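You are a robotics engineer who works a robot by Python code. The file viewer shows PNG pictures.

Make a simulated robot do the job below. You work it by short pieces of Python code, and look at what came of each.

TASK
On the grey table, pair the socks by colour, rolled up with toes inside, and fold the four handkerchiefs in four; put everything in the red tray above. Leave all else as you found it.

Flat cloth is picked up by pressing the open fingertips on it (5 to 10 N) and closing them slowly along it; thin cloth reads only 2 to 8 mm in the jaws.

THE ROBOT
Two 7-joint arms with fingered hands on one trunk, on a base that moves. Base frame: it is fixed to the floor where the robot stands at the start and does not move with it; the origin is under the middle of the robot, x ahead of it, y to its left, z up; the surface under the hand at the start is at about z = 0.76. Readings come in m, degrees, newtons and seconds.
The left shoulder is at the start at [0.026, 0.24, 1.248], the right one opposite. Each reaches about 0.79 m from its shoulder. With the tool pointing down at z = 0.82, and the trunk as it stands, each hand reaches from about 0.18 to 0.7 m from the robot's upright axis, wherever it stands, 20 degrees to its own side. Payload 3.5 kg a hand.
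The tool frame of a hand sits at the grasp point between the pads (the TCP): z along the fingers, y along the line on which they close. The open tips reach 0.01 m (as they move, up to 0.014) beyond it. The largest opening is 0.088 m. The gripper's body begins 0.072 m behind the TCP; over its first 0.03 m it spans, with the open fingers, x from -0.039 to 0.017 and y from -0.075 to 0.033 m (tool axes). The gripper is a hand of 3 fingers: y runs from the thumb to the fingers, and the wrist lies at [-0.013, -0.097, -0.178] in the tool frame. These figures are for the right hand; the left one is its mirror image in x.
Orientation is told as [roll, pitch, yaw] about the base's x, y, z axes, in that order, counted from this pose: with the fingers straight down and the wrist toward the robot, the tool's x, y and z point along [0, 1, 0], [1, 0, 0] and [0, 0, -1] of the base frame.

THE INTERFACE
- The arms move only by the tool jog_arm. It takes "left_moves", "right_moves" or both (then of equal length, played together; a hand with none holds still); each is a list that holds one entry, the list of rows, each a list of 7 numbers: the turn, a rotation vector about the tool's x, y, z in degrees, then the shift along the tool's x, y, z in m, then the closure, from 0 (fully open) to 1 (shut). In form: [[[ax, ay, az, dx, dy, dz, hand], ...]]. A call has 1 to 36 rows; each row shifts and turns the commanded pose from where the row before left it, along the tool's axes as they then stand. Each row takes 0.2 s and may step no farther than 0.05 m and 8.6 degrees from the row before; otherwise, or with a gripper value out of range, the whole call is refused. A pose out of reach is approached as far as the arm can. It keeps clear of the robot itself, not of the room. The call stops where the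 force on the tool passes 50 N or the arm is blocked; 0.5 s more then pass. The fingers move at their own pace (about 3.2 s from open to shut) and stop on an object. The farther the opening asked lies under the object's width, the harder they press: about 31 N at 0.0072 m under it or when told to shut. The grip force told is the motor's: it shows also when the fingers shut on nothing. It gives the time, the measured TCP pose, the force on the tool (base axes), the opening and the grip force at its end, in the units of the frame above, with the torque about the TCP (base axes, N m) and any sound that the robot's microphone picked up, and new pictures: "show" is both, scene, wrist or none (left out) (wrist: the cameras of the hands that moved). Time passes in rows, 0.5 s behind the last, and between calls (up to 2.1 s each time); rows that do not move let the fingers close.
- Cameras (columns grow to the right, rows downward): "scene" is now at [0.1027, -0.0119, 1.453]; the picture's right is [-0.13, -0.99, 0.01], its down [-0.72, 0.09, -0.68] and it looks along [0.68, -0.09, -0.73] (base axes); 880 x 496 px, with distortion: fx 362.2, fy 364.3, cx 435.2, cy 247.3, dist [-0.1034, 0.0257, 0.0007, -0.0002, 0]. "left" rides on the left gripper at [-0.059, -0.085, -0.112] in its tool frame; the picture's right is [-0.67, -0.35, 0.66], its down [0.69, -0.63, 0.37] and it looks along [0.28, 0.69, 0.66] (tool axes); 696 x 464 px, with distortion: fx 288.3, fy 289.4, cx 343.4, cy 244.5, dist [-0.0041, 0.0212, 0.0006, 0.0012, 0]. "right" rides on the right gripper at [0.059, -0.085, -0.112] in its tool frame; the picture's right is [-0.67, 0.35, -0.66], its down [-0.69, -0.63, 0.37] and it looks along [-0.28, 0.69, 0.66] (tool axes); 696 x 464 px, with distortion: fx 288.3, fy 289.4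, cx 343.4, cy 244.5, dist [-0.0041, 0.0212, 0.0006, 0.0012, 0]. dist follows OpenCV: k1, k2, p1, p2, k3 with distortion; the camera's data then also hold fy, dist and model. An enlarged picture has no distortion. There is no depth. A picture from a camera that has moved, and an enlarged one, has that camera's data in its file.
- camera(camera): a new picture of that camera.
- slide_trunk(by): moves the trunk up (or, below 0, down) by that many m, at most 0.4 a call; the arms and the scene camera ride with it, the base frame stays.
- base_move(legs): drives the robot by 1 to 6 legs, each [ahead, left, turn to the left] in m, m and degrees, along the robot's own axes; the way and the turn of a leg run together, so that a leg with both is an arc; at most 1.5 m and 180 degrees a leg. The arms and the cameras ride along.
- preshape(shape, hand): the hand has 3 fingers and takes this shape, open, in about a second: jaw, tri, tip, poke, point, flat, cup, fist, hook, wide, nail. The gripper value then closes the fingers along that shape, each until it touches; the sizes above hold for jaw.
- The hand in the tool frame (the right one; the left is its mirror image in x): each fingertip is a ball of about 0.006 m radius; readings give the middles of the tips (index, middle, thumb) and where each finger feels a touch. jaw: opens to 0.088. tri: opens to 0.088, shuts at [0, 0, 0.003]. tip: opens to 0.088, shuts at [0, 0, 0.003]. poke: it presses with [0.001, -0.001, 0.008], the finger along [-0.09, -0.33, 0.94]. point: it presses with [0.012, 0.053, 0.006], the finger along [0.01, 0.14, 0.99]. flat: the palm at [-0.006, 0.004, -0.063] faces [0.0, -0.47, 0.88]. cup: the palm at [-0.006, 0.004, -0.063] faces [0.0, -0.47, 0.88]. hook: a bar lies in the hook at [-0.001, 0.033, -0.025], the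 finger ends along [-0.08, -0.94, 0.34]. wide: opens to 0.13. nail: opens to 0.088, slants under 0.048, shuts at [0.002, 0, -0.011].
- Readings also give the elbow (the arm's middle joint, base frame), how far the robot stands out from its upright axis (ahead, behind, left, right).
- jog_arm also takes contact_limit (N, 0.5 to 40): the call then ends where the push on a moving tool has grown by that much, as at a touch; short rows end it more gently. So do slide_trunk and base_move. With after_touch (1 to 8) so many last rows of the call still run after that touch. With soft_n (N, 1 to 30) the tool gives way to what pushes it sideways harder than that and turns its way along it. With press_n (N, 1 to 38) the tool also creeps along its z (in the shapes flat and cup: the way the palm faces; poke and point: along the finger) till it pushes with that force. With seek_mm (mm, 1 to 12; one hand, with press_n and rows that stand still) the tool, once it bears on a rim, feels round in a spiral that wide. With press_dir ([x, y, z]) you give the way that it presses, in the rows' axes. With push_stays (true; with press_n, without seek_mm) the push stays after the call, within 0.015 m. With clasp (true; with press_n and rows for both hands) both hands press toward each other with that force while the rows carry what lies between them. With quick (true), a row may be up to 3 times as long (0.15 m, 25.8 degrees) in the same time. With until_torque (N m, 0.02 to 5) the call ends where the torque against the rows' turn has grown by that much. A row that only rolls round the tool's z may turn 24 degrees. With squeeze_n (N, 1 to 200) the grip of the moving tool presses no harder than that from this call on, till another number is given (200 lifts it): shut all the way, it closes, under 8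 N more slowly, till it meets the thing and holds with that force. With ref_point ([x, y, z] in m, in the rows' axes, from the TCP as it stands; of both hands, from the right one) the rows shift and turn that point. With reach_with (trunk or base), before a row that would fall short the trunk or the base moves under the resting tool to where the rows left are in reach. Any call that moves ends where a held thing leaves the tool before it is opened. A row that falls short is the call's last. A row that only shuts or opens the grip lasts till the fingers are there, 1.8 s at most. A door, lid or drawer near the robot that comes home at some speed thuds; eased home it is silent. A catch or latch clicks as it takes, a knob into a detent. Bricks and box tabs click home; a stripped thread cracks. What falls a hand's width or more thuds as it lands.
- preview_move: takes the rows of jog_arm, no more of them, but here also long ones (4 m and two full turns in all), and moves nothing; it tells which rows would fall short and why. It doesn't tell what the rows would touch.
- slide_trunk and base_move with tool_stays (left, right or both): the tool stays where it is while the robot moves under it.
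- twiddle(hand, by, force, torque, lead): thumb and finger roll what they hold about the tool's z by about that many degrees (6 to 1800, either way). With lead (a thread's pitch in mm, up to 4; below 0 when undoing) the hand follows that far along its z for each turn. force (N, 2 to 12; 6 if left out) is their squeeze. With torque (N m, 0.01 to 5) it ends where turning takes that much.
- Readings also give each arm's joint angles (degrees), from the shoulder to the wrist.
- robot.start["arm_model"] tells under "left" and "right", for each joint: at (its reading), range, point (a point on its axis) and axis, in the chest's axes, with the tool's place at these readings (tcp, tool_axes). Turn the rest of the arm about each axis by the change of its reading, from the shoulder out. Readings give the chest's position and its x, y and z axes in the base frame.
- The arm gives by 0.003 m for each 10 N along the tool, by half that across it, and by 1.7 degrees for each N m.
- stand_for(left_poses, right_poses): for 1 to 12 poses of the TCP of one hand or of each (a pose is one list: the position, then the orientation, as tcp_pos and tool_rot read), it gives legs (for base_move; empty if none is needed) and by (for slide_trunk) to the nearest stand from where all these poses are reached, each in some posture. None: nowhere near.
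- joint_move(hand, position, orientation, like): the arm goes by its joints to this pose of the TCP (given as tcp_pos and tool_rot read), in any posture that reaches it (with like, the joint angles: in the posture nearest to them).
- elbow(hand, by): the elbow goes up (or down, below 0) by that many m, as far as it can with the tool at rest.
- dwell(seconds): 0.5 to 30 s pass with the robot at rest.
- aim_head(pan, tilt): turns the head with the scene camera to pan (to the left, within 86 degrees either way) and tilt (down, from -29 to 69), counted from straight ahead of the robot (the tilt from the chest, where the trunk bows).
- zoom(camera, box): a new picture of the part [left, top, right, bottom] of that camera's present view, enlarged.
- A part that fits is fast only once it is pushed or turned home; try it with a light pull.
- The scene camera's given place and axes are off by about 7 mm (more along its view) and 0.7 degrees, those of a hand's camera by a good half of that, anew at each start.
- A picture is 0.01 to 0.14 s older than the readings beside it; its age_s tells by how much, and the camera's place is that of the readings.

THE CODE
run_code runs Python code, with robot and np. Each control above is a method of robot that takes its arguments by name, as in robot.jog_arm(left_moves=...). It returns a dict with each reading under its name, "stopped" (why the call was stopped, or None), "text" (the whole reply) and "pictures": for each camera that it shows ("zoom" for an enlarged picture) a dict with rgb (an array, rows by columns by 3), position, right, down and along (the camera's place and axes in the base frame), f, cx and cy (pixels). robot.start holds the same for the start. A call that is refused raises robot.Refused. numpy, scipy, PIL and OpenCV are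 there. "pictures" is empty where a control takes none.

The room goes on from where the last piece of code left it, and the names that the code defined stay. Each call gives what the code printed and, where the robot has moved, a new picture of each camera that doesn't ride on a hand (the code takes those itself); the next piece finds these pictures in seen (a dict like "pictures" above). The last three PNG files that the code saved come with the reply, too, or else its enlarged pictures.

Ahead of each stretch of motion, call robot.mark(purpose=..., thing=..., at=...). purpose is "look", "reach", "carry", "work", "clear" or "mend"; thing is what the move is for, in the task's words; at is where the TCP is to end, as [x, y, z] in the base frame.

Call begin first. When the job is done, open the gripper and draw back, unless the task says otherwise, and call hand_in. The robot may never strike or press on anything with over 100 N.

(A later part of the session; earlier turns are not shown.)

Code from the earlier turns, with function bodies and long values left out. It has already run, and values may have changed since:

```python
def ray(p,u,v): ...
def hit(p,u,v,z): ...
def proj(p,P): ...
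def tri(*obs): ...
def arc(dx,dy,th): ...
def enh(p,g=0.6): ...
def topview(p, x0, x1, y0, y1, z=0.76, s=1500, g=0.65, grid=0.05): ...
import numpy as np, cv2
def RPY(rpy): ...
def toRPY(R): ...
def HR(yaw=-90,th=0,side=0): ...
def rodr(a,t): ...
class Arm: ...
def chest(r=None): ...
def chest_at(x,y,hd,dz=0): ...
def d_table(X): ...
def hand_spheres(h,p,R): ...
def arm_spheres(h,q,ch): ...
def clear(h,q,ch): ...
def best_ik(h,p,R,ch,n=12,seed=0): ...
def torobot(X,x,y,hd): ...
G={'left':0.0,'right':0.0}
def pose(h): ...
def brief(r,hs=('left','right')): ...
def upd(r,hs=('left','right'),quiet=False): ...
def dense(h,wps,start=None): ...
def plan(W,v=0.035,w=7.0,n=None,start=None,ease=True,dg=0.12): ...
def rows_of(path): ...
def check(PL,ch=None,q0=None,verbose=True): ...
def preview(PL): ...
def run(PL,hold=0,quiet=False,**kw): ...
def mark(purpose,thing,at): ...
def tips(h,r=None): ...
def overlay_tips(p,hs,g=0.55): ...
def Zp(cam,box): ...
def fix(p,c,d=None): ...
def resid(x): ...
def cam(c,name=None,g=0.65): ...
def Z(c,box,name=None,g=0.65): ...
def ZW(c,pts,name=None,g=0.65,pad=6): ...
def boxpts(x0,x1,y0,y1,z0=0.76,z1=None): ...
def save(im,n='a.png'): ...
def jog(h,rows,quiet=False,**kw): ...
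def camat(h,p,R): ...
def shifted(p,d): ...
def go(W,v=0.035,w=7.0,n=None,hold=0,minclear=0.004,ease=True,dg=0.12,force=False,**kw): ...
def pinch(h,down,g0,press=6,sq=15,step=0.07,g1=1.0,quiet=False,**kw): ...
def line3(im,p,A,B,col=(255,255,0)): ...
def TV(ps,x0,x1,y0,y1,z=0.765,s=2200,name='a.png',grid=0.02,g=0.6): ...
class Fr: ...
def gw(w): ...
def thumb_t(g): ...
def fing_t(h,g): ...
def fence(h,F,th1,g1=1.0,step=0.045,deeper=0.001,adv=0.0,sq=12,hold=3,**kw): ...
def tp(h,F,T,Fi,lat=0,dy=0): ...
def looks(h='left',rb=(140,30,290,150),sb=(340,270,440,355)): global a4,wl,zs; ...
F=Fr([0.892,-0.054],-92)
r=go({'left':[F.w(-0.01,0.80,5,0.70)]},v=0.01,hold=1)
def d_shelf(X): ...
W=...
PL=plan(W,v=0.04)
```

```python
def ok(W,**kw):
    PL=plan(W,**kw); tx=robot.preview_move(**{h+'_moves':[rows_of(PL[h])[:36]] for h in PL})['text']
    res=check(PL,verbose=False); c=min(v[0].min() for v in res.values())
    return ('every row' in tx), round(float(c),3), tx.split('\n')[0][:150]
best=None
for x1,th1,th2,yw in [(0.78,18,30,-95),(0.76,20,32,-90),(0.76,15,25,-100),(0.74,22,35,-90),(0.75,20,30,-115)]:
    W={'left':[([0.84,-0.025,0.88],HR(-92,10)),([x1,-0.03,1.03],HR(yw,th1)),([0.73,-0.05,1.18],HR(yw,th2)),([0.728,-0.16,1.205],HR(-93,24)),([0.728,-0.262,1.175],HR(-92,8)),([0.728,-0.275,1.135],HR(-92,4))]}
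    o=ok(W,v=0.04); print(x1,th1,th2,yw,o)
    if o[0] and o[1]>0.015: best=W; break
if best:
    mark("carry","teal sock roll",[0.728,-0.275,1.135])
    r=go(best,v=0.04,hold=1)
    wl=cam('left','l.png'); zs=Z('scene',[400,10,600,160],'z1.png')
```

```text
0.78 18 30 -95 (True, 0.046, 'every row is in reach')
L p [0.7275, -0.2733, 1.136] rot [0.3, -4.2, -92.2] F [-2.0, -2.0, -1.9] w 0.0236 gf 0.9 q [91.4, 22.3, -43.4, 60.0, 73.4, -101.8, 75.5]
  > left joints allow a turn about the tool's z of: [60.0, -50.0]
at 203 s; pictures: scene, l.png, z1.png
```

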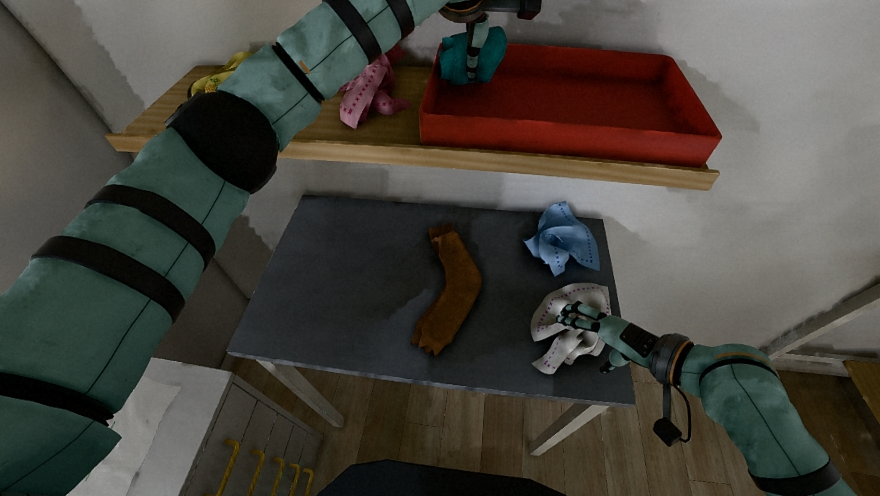

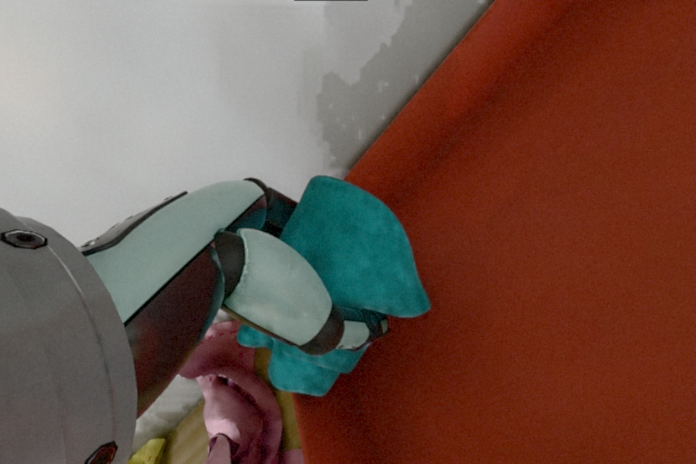

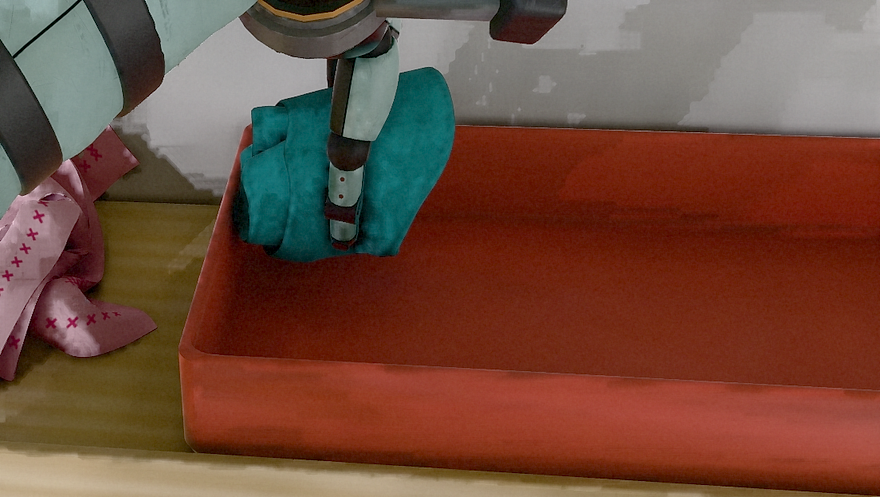

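```python
mark("carry","teal sock roll",[0.724,-0.278,1.104])
r=go({'left':[([0.724,-0.278,1.104],HR(-91,0))]},v=0.008,contact_limit=6)
p,R=pose('left')
mark("clear","teal sock roll",[0.73,-0.24,1.21])
r=go({'left':[(p+[0,0,0.002],None,0.36),(p+[0,-0.002,0.025],None,0.25),(p+[0,0.0,0.07],HR(-91,5),0.25),([0.73,-0.23,1.215],HR(-92,12),0.3)]},v=0.02,dg=0.05,hold=1)
wl=cam('left','l.png'); zs=Z('scene',[400,10,600,160],'z1.png')
```

```text
L p [0.7238, -0.2775, 1.1053] rot [-0.1, 0.1, -90.7] F [-0.6, -0.5, 0.7] w 0.0236 gf 1.2 q [91.2, 19.1, -43.7, 53.0, 73.5, -100.0, 73.6]
  > left_touch: [[-0.009, 0.0171, 0.0101], -, -]
  > left joints allow a turn about the tool's z of: [60.0, -40.0]
L p [0.7313, -0.2302, 1.213] rot [-0.2, -12.3, -92.0] F [1.1, -2.5, -1.1] w 0.0883 gf 0.1 q [92.6, 28.3, -40.0, 78.2, 77.5, -114.7, 88.2]
  > left joints allow a turn about the tool's z of: [90.0, -70.0]
at 211 s; pictures: scene, l.png, z1.png
```

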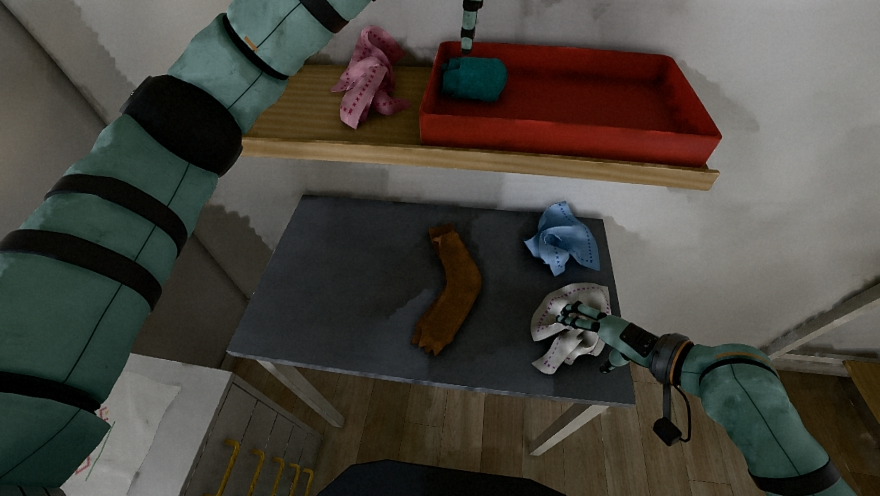

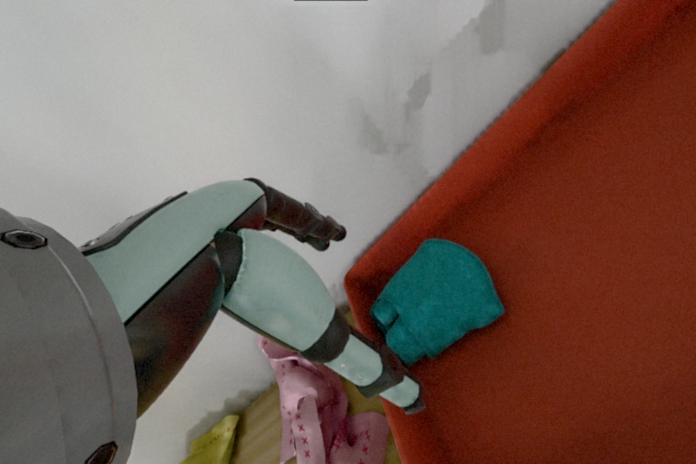

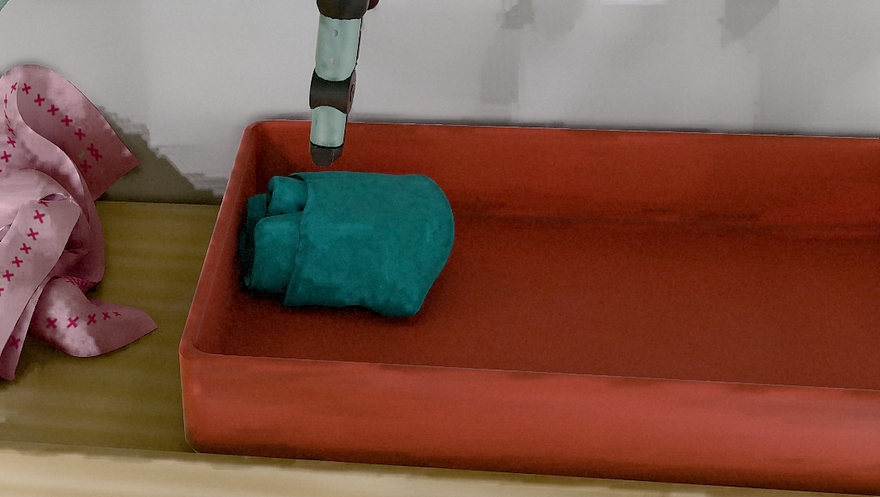

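```python
F=Fr([0.776,0.005],-112.5); L=-0.002
mark("reach","brown socks' toes",F.p(0.008,0.785,L))
r=upd(robot.preshape(shape='jaw',hand='left'),('left',),quiet=True); G['left']=0
wl=cam('left'); pink_l=wl
W={'left':[([0.735,-0.06,1.19],HR(-95,28),0.25),([0.77,-0.025,1.04],HR(-102,18),0.45),(F.p(0.012,0.88,L),HR(-110,10),0.6),tp('left',F,(-0.014,0.782),(0.030,0.7865),L)]}
print(ok(W,v=0.04))
r=go(W,v=0.04,hold=1)
print([F.loc(x) for x in tips('left')])
wl=Z('left',[250,180,560,420]); save(overlay_tips(wl,['left']),'l.png'); a4=Z('right',[130,80,290,200]); save(overlay_tips(a4,['left']),'z3.png')
TV([wl],0.72,0.83,-0.07,0.05,s=5000,grid=0.01)
```

```text
(True, 0.057, 'every row is in reach')
L p [0.7717, -0.0013, 0.7875] rot [-0.1, -6.3, -112.8] F [0.6, -1.1, -0.9] w 0.0315 gf 0.0 q [43.7, 44.1, -76.4, 118.4, 25.6, -75.7, 94.7]
  > left joints allow a turn about the tool's z of: [210.0, -90.0]
[array([ 0.0302, -0.0062,  0.7875]), array([0.0298, 0.0071, 0.7871]), array([-0.0157, -0.0021,  0.7824])]
at 218 s; pictures: scene, l.png, z3.png, a.png
```

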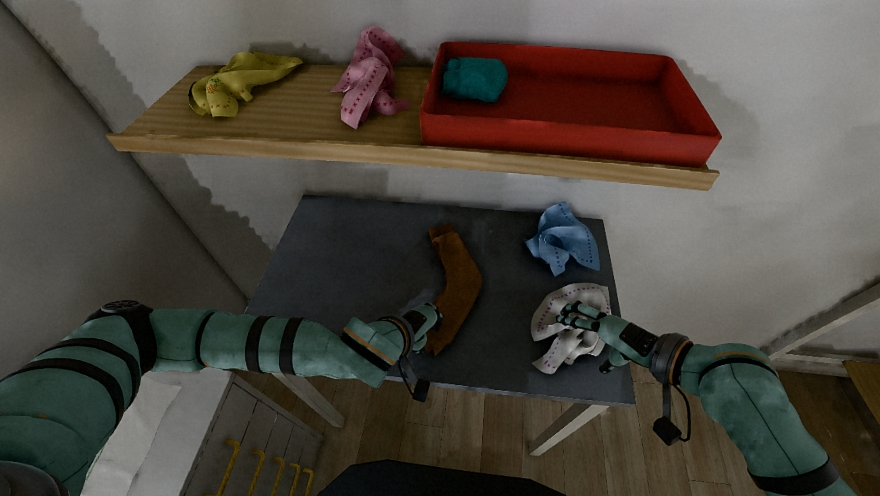

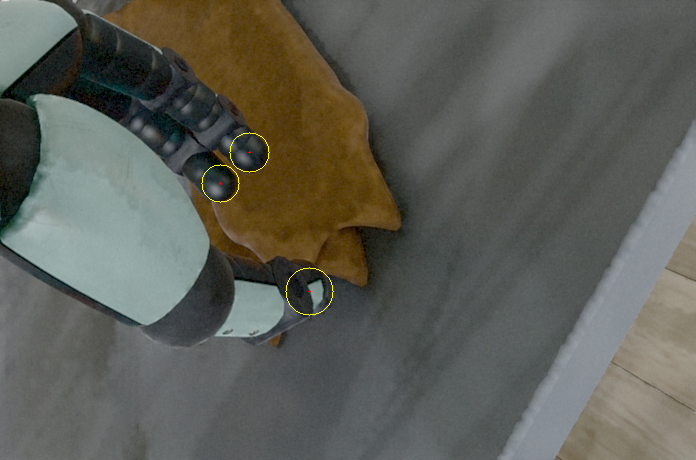

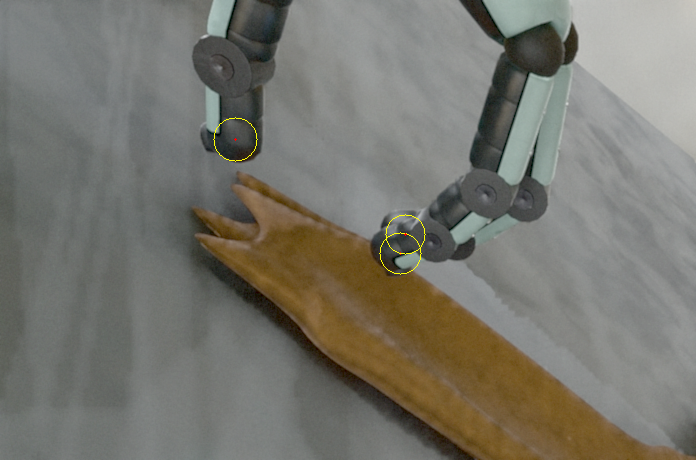

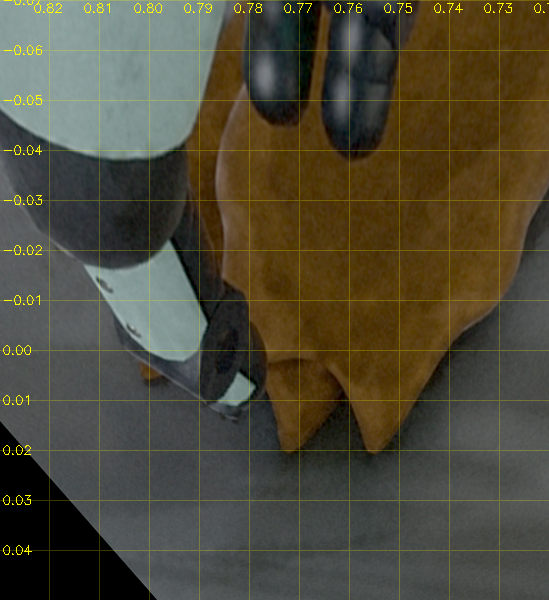

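```python
mark("reach","brown socks' toes",F.p(-0.008,0.77,L))
g=G['left']
r=jog('left',[[0,0,0,0,0.001,0.007,g],[0,0,0,0,0.001,0.006,g]]+[[0,0,0,0,0,0,g]]*4,press_n=6)
r=fence('left',F,20)
print([F.loc(x) for x in tips('left')])
wl=Z('left',[250,180,560,420],'l.png'); a4=Z('right',[130,80,290,200],'z3.png')
```

```text
L p [0.7702, -0.0044, 0.7726] rot [-0.2, -6.1, -112.9] F [1.0, 0.7, 6.7] w 0.0323 gf 0.1 q [43.1, 42.9, -76.9, 115.0, 23.8, -72.9, 93.7]
  > left_touch: [-, -, [-0.0029, -0.0256, 0.01]]
  > left joints allow a turn about the tool's z of: [210.0, -90.0]
L p [0.7754, 0.0098, 0.7695] rot [0.0, -20.4, -112.7] F [-0.2, -1.3, 4.5] w 0.007 gf 11.8 q [32.4, 44.2, -77.2, 116.9, -5.1, -67.6, 101.3]
  > left joints allow a turn about the tool's z of: [210.0, -90.0]
[array([ 0.0041, -0.0067,  0.7693]), array([0.0026, 0.0083, 0.7705]), array([-0.0073, -0.0027,  0.7679])]
at 223 s; pictures: scene, l.png, z3.png
```

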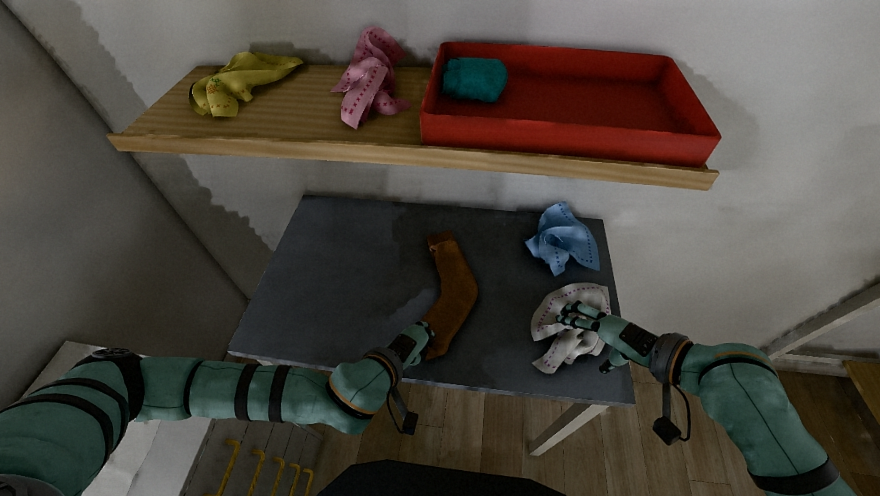

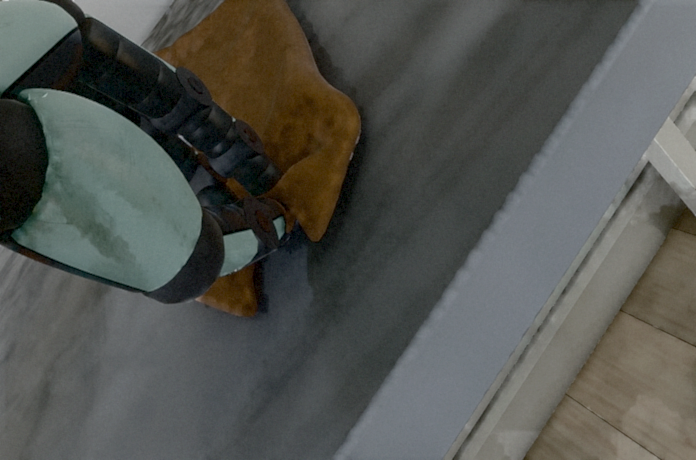

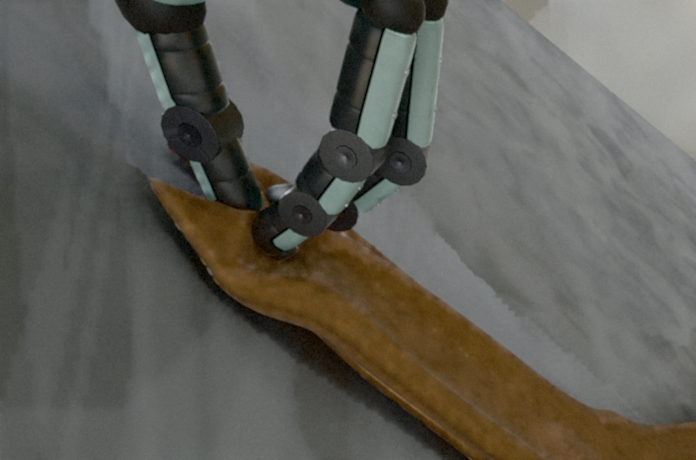

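```python
mark("work","brown socks, first turn",F.p(0.055,0.791,L))
W={'left':[F.w(-0.002,0.785,12,None,L),F.w(0.012,0.801,-8,None,L)]}
r=go(W,v=0.012,w=6)
wl=Z('left',[250,130,600,420],'l.png'); a4=Z('right',[130,60,290,200],'z3.png')
```

```text
L p [0.77, -0.0051, 0.7983] rot [0.0, 8.0, -112.3] F [1.4, -1.1, -0.4] w 0.005 gf 11.4 q [50.7, 41.5, -72.9, 114.3, 52.0, -84.0, 89.0]
  > left joints allow a turn about the tool's z of: [290.0, -60.0]
at 225 s; pictures: scene, l.png, z3.png
```

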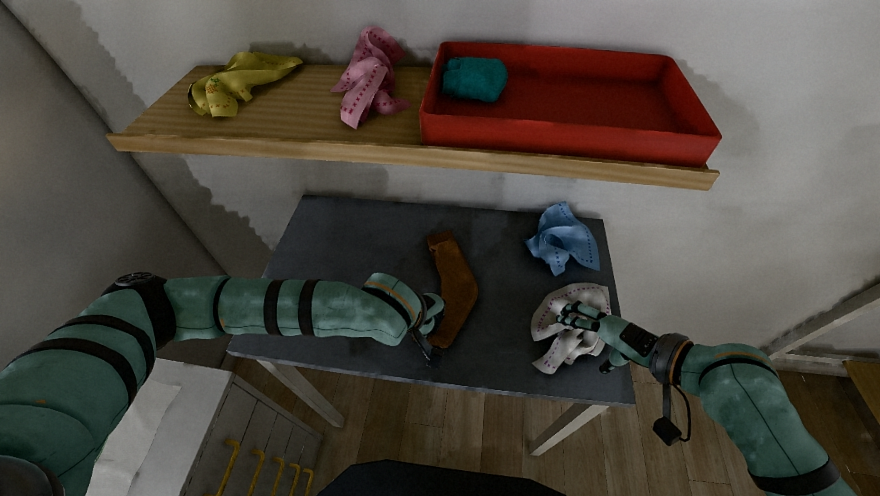

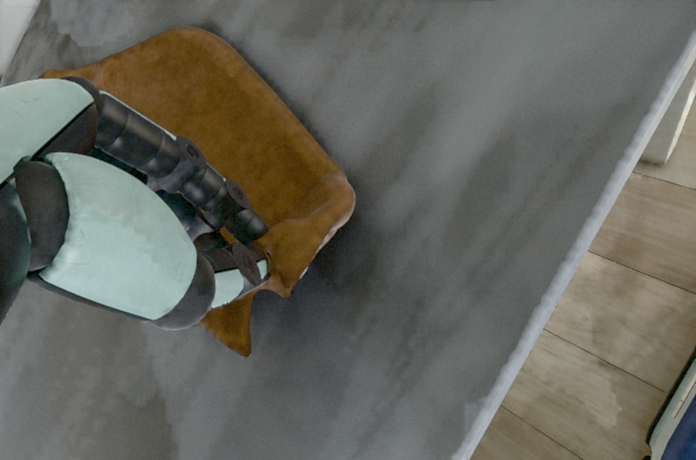

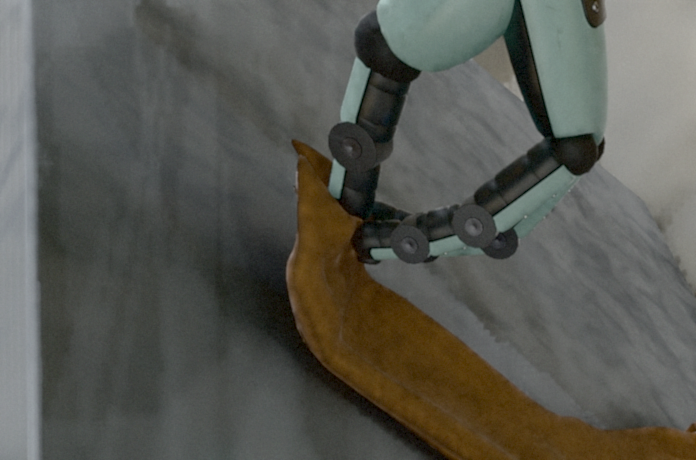

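```python
W={'left':[F.w(0.036,0.803,-30,None,L),F.w(0.056,0.791,-47,None,L)]}
r=go(W,v=0.012,w=6,quiet=True)
a4=Z('right',[140,80,310,220],'z2.png')
def release(h,hd,out=0.033,zf=0.786,zpress=0.779,up=0.825,back=0.0,gap=0.05):
    T=tips(h)[2]; Fq=Fr(T,hd)
    W={h:[tp(h,Fq,(0.001,T[2]+0.002),(out*0.5,zf)),tp(h,Fq,(0.002,T[2]-0.002),(out,zf)),tp(h,Fq,(0.002,zpress),(out+0.008,zf+0.004)),tp(h,Fq,(0.003,(zpress+up)/2),(out+0.01,(zpress+up)/2+0.009)),tp(h,Fq,(0.003,up),(gap,up+0.011))]}
    if back: W[h].append(tp(h,Fq,(-back,up),(gap-back,up+0.012)))
    return go(W,v=0.010,w=6,dg=0.05,hold=1)
mark("clear","brown socks, first turn",F.p(0.045,0.825,L))
r=release('left',-112.5,out=0.028,zf=0.782,zpress=0.778,up=0.818,back=0.035)
wl=Z('left',[250,130,600,460]); a4=Z('right',[140,80,310,220],'z3.png'); zs=Z('scene',(390,270,500,365),'z1.png')
TV([wl,zs],0.69,0.83,-0.11,0.04,z=0.775,s=3600,grid=0.01,name='z1.png')
```

```text
L p [0.7585, -0.0344, 0.8261] rot [0.0, -13.8, -112.6] F [-1.0, -2.3, -1.7] w 0.038 gf 0.0 q [42.1, 42.6, -69.3, 119.1, 22.0, -75.6, 91.2]
  > left joints allow a turn about the tool's z of: [200.0, -80.0]
at 231 s; pictures: scene, z2.png, z3.png, z1.png
```

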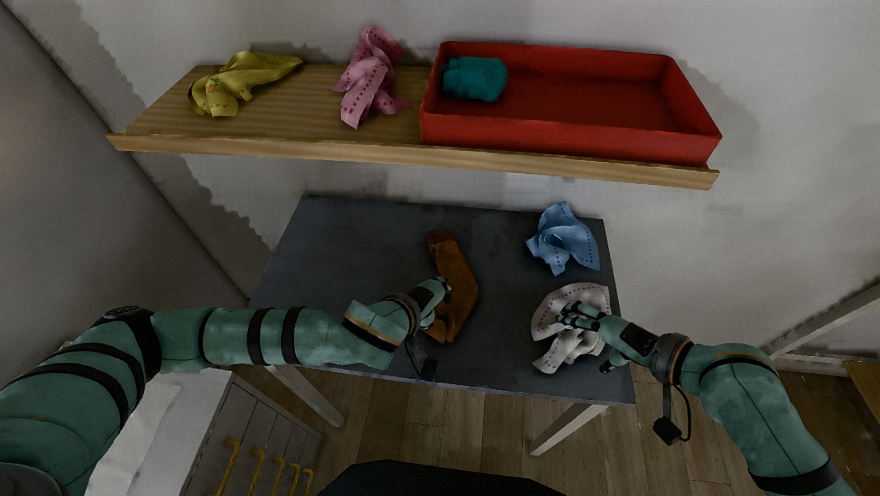

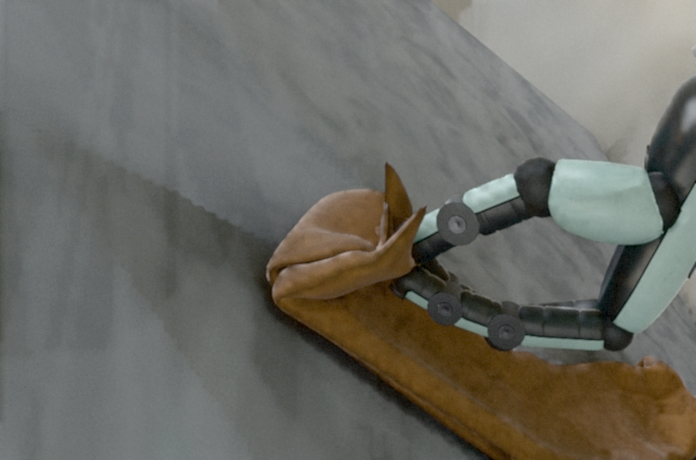

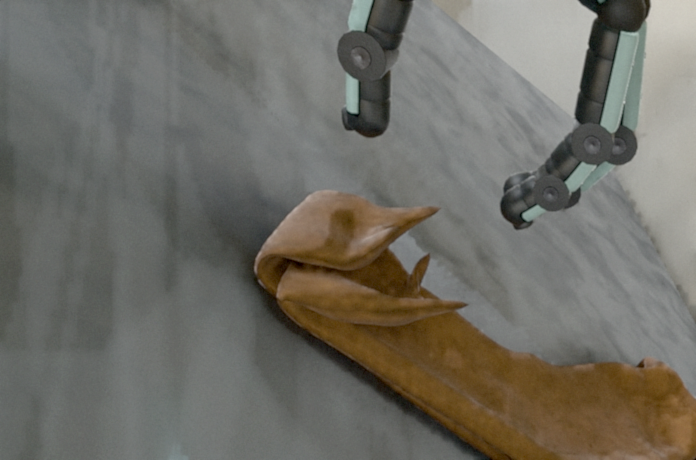

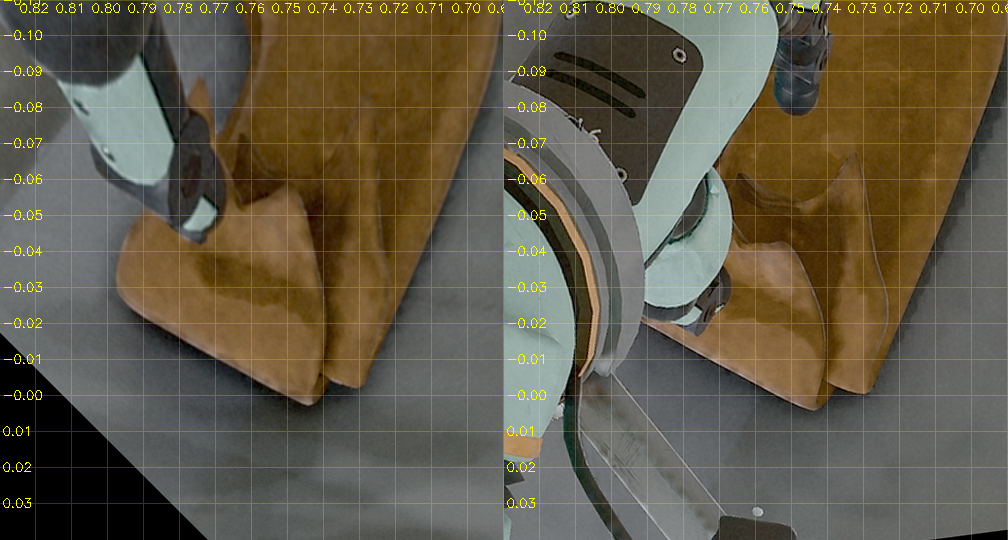

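```python
F=Fr([0.764,-0.008],-116)
mark("reach","brown socks, second turn",F.p(0.022,0.777))
W={'left':[tp('left',F,(-0.012,0.795),(0.030,0.808)),tp('left',F,(-0.014,0.7667),(0.031,0.776))]}
r=go(W,v=0.010,w=5,dg=0.05,hold=1)
a4=Z('right',[140,80,310,220],'z2.png')
mark("work","brown socks, second turn",F.p(0.022,0.777))
W={'left':[tp('left',F,(-0.002,0.767),(0.031,0.775)),tp('left',F,(0.006,0.7695),(0.031,0.775)),tp('left',F,(0.012,0.774),(0.032,0.775)),(None,None,1.0)]}
r=go(W,v=0.004,w=3,dg=0.045,hold=2,ease=False,squeeze_n=12)
print([F.loc(x) for x in tips('left')])
wl=Z('left',[250,130,600,420],'l.png'); a4=Z('right',[140,80,310,220],'z3.png')
```

```text
L p [0.76, -0.015, 0.7752] rot [-0.2, -12.5, -116.0] F [-0.3, -1.1, 1.4] w 0.0341 gf 0.1 q [40.1, 42.3, -75.2, 113.7, 13.6, -66.1, 90.9]
  > left_touch: [-, -, [-0.0032, -0.0254, 0.0099]]
  > left joints allow a turn about the tool's z of: [200.0, -90.0]
L p [0.7542, -0.0277, 0.7765] rot [0.0, -7.7, -116.1] F [0.2, -2.2, -2.4] w 0.0086 gf 11.9 q [44.4, 40.6, -74.9, 110.9, 24.0, -68.0, 87.6]
  > left joints allow a turn about the tool's z of: [210.0, -90.0]
[array([ 0.0313, -0.0055,  0.775 ]), array([0.0299, 0.0103, 0.7762]), array([ 0.0169, -0.001 ,  0.7748])]
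at 236 s; pictures: scene, z2.png, l.png, z3.png
```

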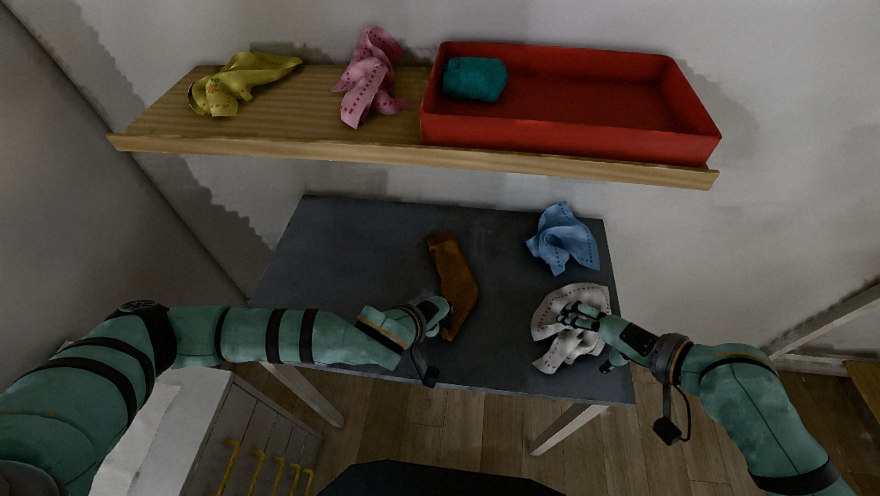

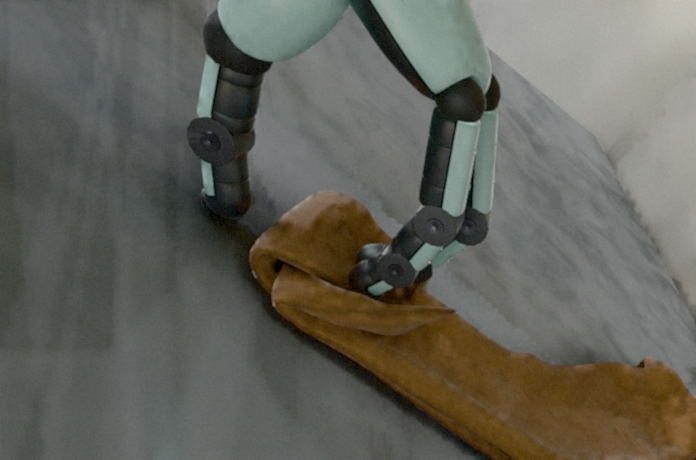

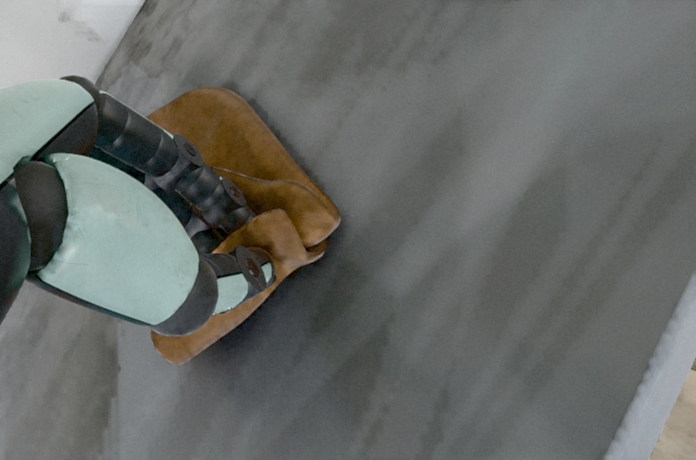

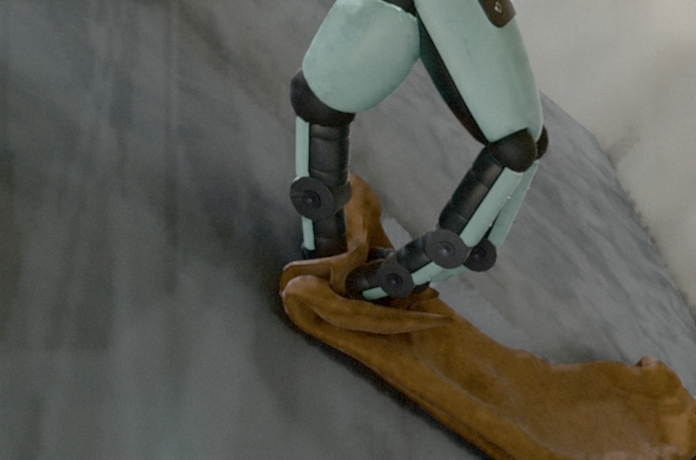

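```python
F=Fr(F.p(-0.04,0)[:2],-116)
mark("work","brown socks, second turn",F.p(0.076,0.794))
W={'left':[F.w(0.045,0.783,8),F.w(0.022,0.786,5),F.w(0.027,0.799,-6),F.w(0.043,0.811,-22,None,0,2),F.w(0.063,0.808,-42,None,0,4),F.w(0.076,0.794,-55,None,0,6)]}
print(ok(W,v=0.012,w=6))
r=go(W,v=0.012,w=6,hold=1)
wl=Z('left',[250,130,600,420],'l.png'); a4=Z('right',[130,70,300,210],'z3.png'); zs=Z('scene',(390,280,500,365),'z1.png')
```

```text
(True, 0.018, 'every row is in reach')
L p [0.748, -0.0413, 0.7927] rot [0.1, 55.5, -110.0] F [2.3, -1.2, -1.5] w 0.0063 gf 12.2 q [70.4, 14.8, -75.0, 52.5, 115.3, -107.8, 65.0]
  > left joints allow a turn about the tool's z of: [50.0, -50.0]
at 240 s; pictures: scene, l.png, z3.png, z1.png
```

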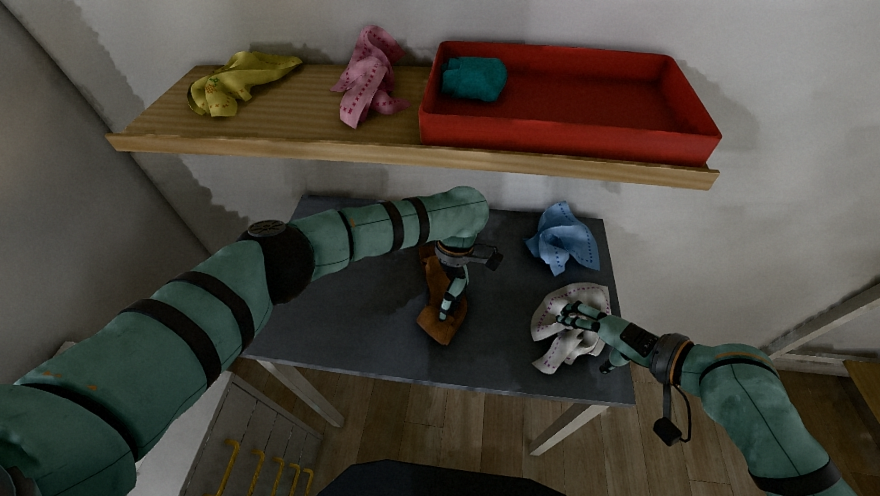

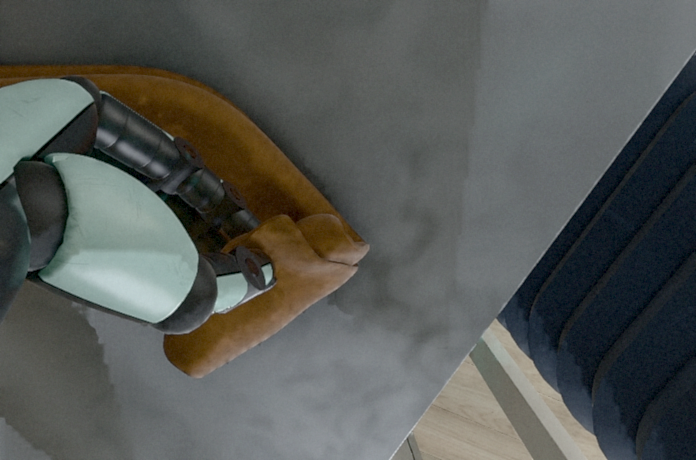

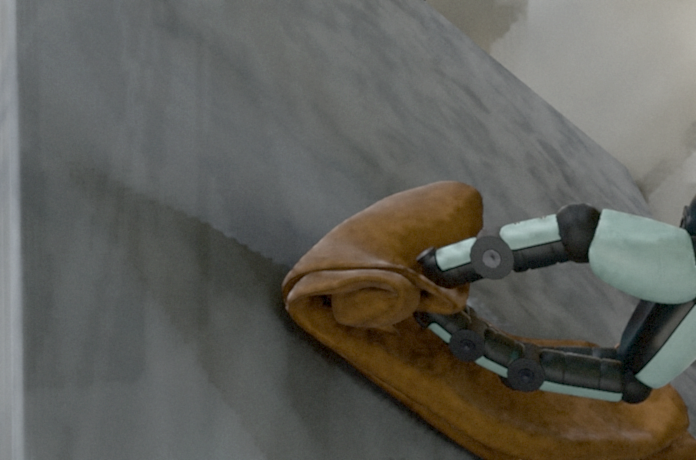

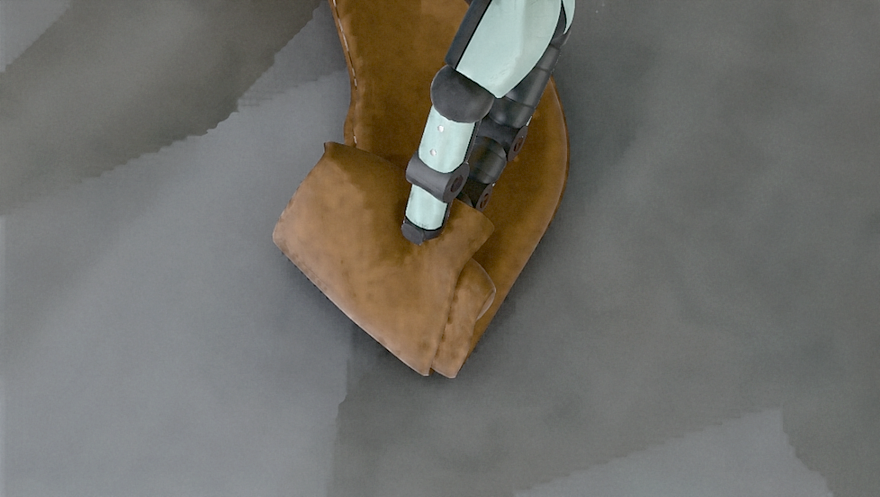

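```python
print(tips('left'))
mark("clear","brown socks, second turn",F.p(0.075,0.83))
r=release('left',-110,out=0.033,zf=0.783,zpress=0.781,up=0.826,back=0.03,gap=0.055)
wl=Z('left',[250,130,600,460]); a4=Z('right',[130,70,300,210],'z3.png'); zs=Z('scene',(390,270,500,365),'z1.png')
TV([wl,zs],0.69,0.83,-0.13,0.04,z=0.775,s=3600,grid=0.01,name='z1.png')
```

```text
[[ 0.743  -0.0414  0.7841]
 [ 0.7558 -0.046   0.7848]
 [ 0.7478 -0.0369  0.7968]]
L p [0.7492, -0.0332, 0.835] rot [0.4, -13.2, -110.0] F [-0.8, -1.1, -2.9] w 0.0423 gf 0.1 q [47.2, 41.3, -73.5, 119.7, 25.4, -82.6, 99.2]
  > left joints allow a turn about the tool's z of: [190.0, -80.0]
at 244 s; pictures: scene, z3.png, z1.png
```

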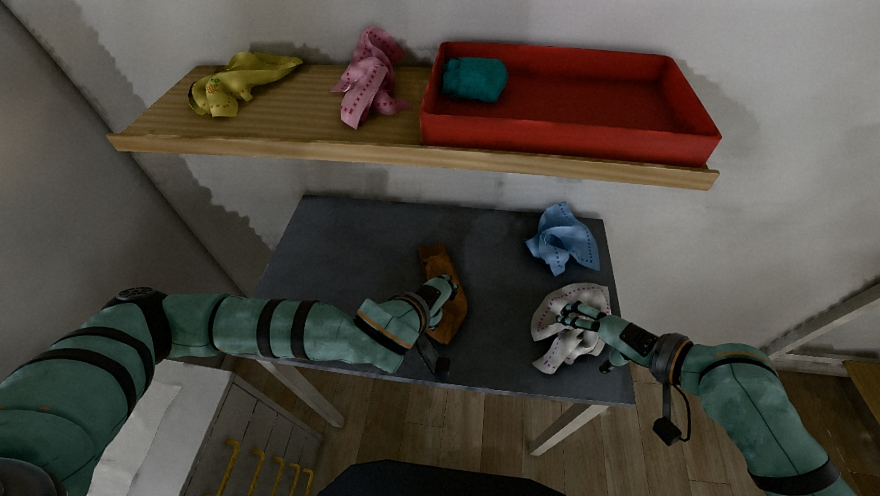

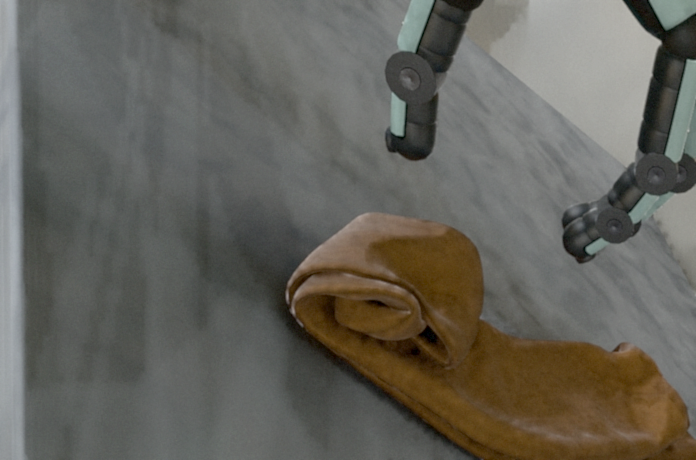

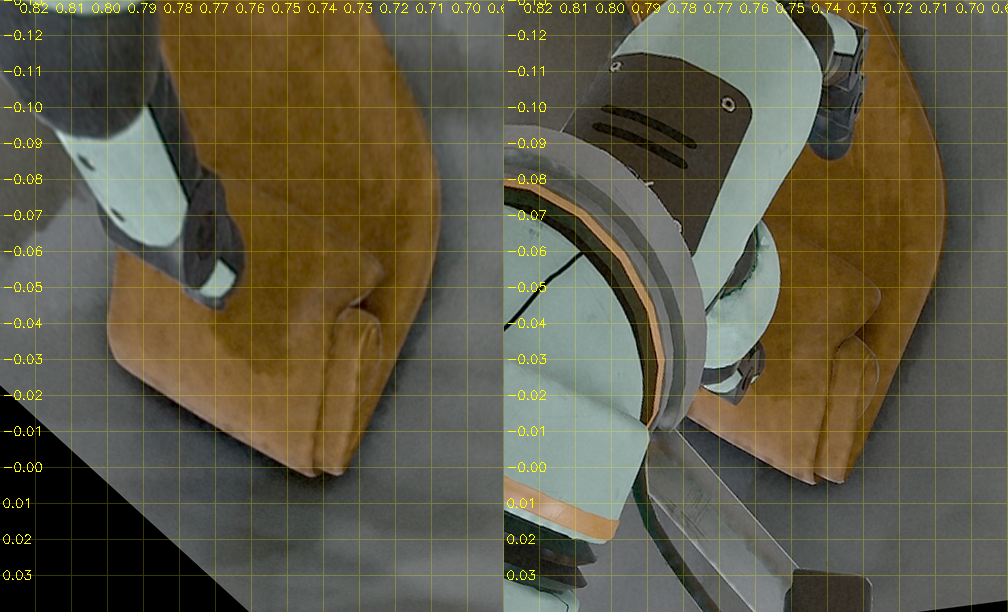

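```python
F=Fr([0.765,-0.011],-117)
mark("reach","brown socks, third turn",F.p(0.03,0.779))
W={'left':[tp('left',F,(-0.013,0.795),(0.041,0.810)),tp('left',F,(-0.014,0.7667),(0.041,0.779))]}
r=go(W,v=0.011,w=5,dg=0.05,hold=1)
a4=Z('right',[130,70,300,210],'z2.png')
mark("work","brown socks, third turn",F.p(0.03,0.779))
W={'left':[tp('left',F,(0.001,0.767),(0.041,0.778)),tp('left',F,(0.011,0.770),(0.041,0.777)),tp('left',F,(0.018,0.775),(0.042,0.777)),(None,None,1.0)]}
r=go(W,v=0.004,w=3,dg=0.045,hold=2,ease=False,squeeze_n=10)
print([F.loc(x) for x in tips('left')])
wl=Z('left',[250,130,600,420],'l.png'); a4=Z('right',[130,70,300,210],'z3.png')
```

```text
L p [0.7585, -0.0225, 0.7771] rot [-0.2, -13.2, -116.8] F [0.6, -0.7, 2.6] w 0.0438 gf 0.1 q [44.8, 43.2, -79.7, 112.7, 12.8, -64.4, 95.1]
  > left_touch: [-, -, [-0.0028, -0.0321, 0.0103]]
  > left joints allow a turn about the tool's z of: [210.0, -90.0]
L p [0.7516, -0.0376, 0.7764] rot [0.0, -7.6, -117.0] F [0.5, -1.1, -1.4] w 0.0096 gf 9.7 q [51.2, 41.3, -81.3, 108.9, 24.4, -65.0, 92.3]
  > left joints allow a turn about the tool's z of: [210.0, -90.0]
[array([ 0.0407, -0.0041,  0.7752]), array([0.0398, 0.0085, 0.7743]), array([ 0.0219, -0.0007,  0.773 ])]
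at 250 s; pictures: scene, z2.png, l.png, z3.png
```

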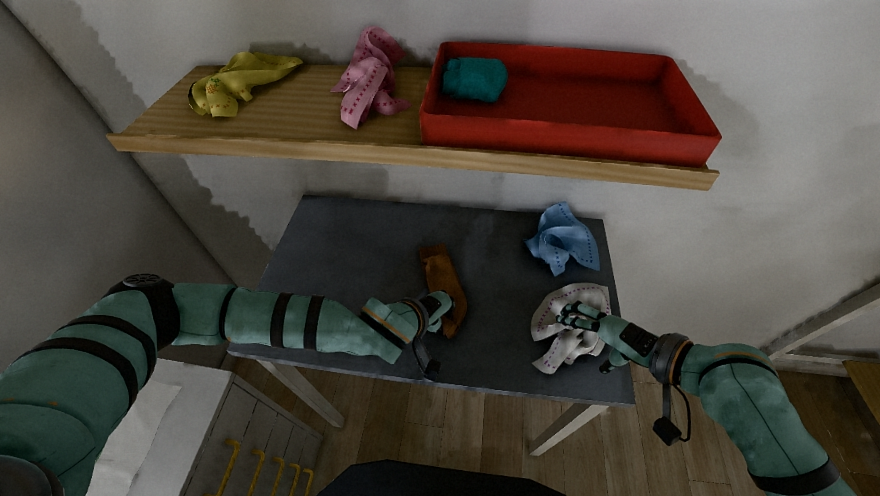

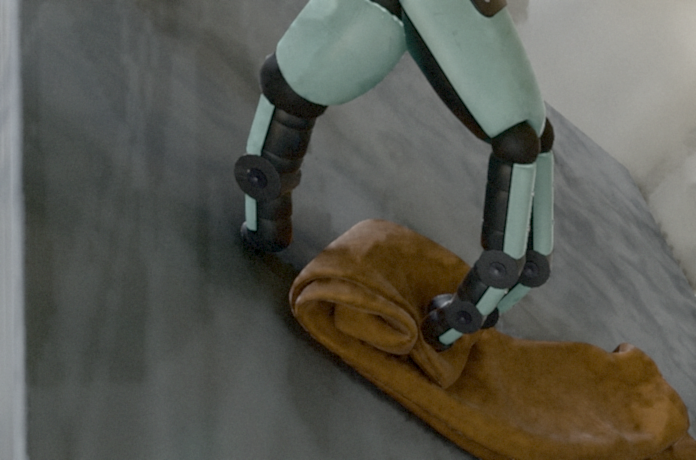

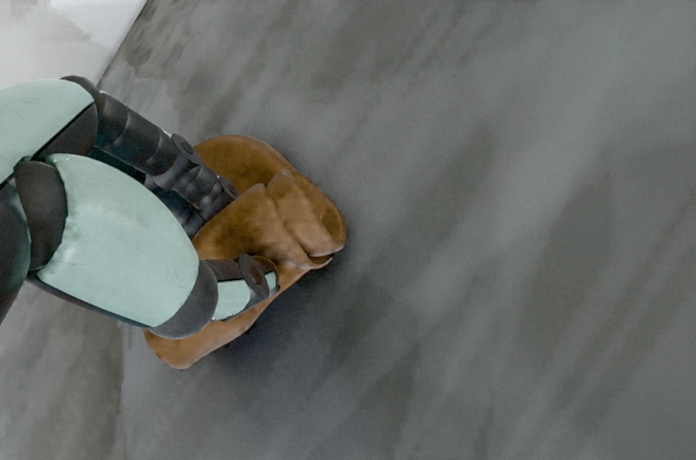

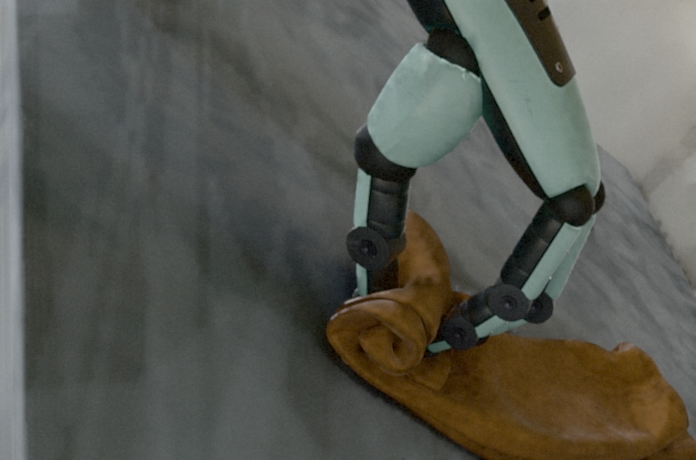

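```python
mark("work","brown socks, third turn",[0.760,-0.040,0.796])
W={'left':[([0.758,-0.015,0.783],HR(-117,10)),([0.7665,0.0125,0.786],HR(-115,7)),([0.765,0.008,0.80],HR(-109,-8)),([0.762,-0.007,0.810],HR(-101,-24)),([0.760,-0.026,0.809],HR(-93,-42)),([0.760,-0.040,0.796],HR(-87,-55))]}
print(ok(W,v=0.013,w=6))
r=go(W,v=0.013,w=6,hold=1)
print(tips('left'))
wl=Z('left',[250,130,600,420],'l.png'); a4=Z('right',[130,70,300,210],'z3.png'); zs=Z('scene',(390,270,500,365),'z1.png')
```

```text
(True, 0.018, 'every row is in reach')
L p [0.7598, -0.0404, 0.7951] rot [-0.5, 55.1, -87.6] F [1.5, -2.0, -0.5] w 0.0093 gf 9.6 q [66.4, 23.2, -71.4, 61.8, 115.4, -103.4, 84.1]
  > left joints allow a turn about the tool's z of: [70.0, -50.0]
[[ 0.7554 -0.0439  0.785 ]
 [ 0.7692 -0.0422  0.7858]
 [ 0.7589 -0.034   0.8021]]
at 254 s; pictures: scene, l.png, z3.png, z1.png
```

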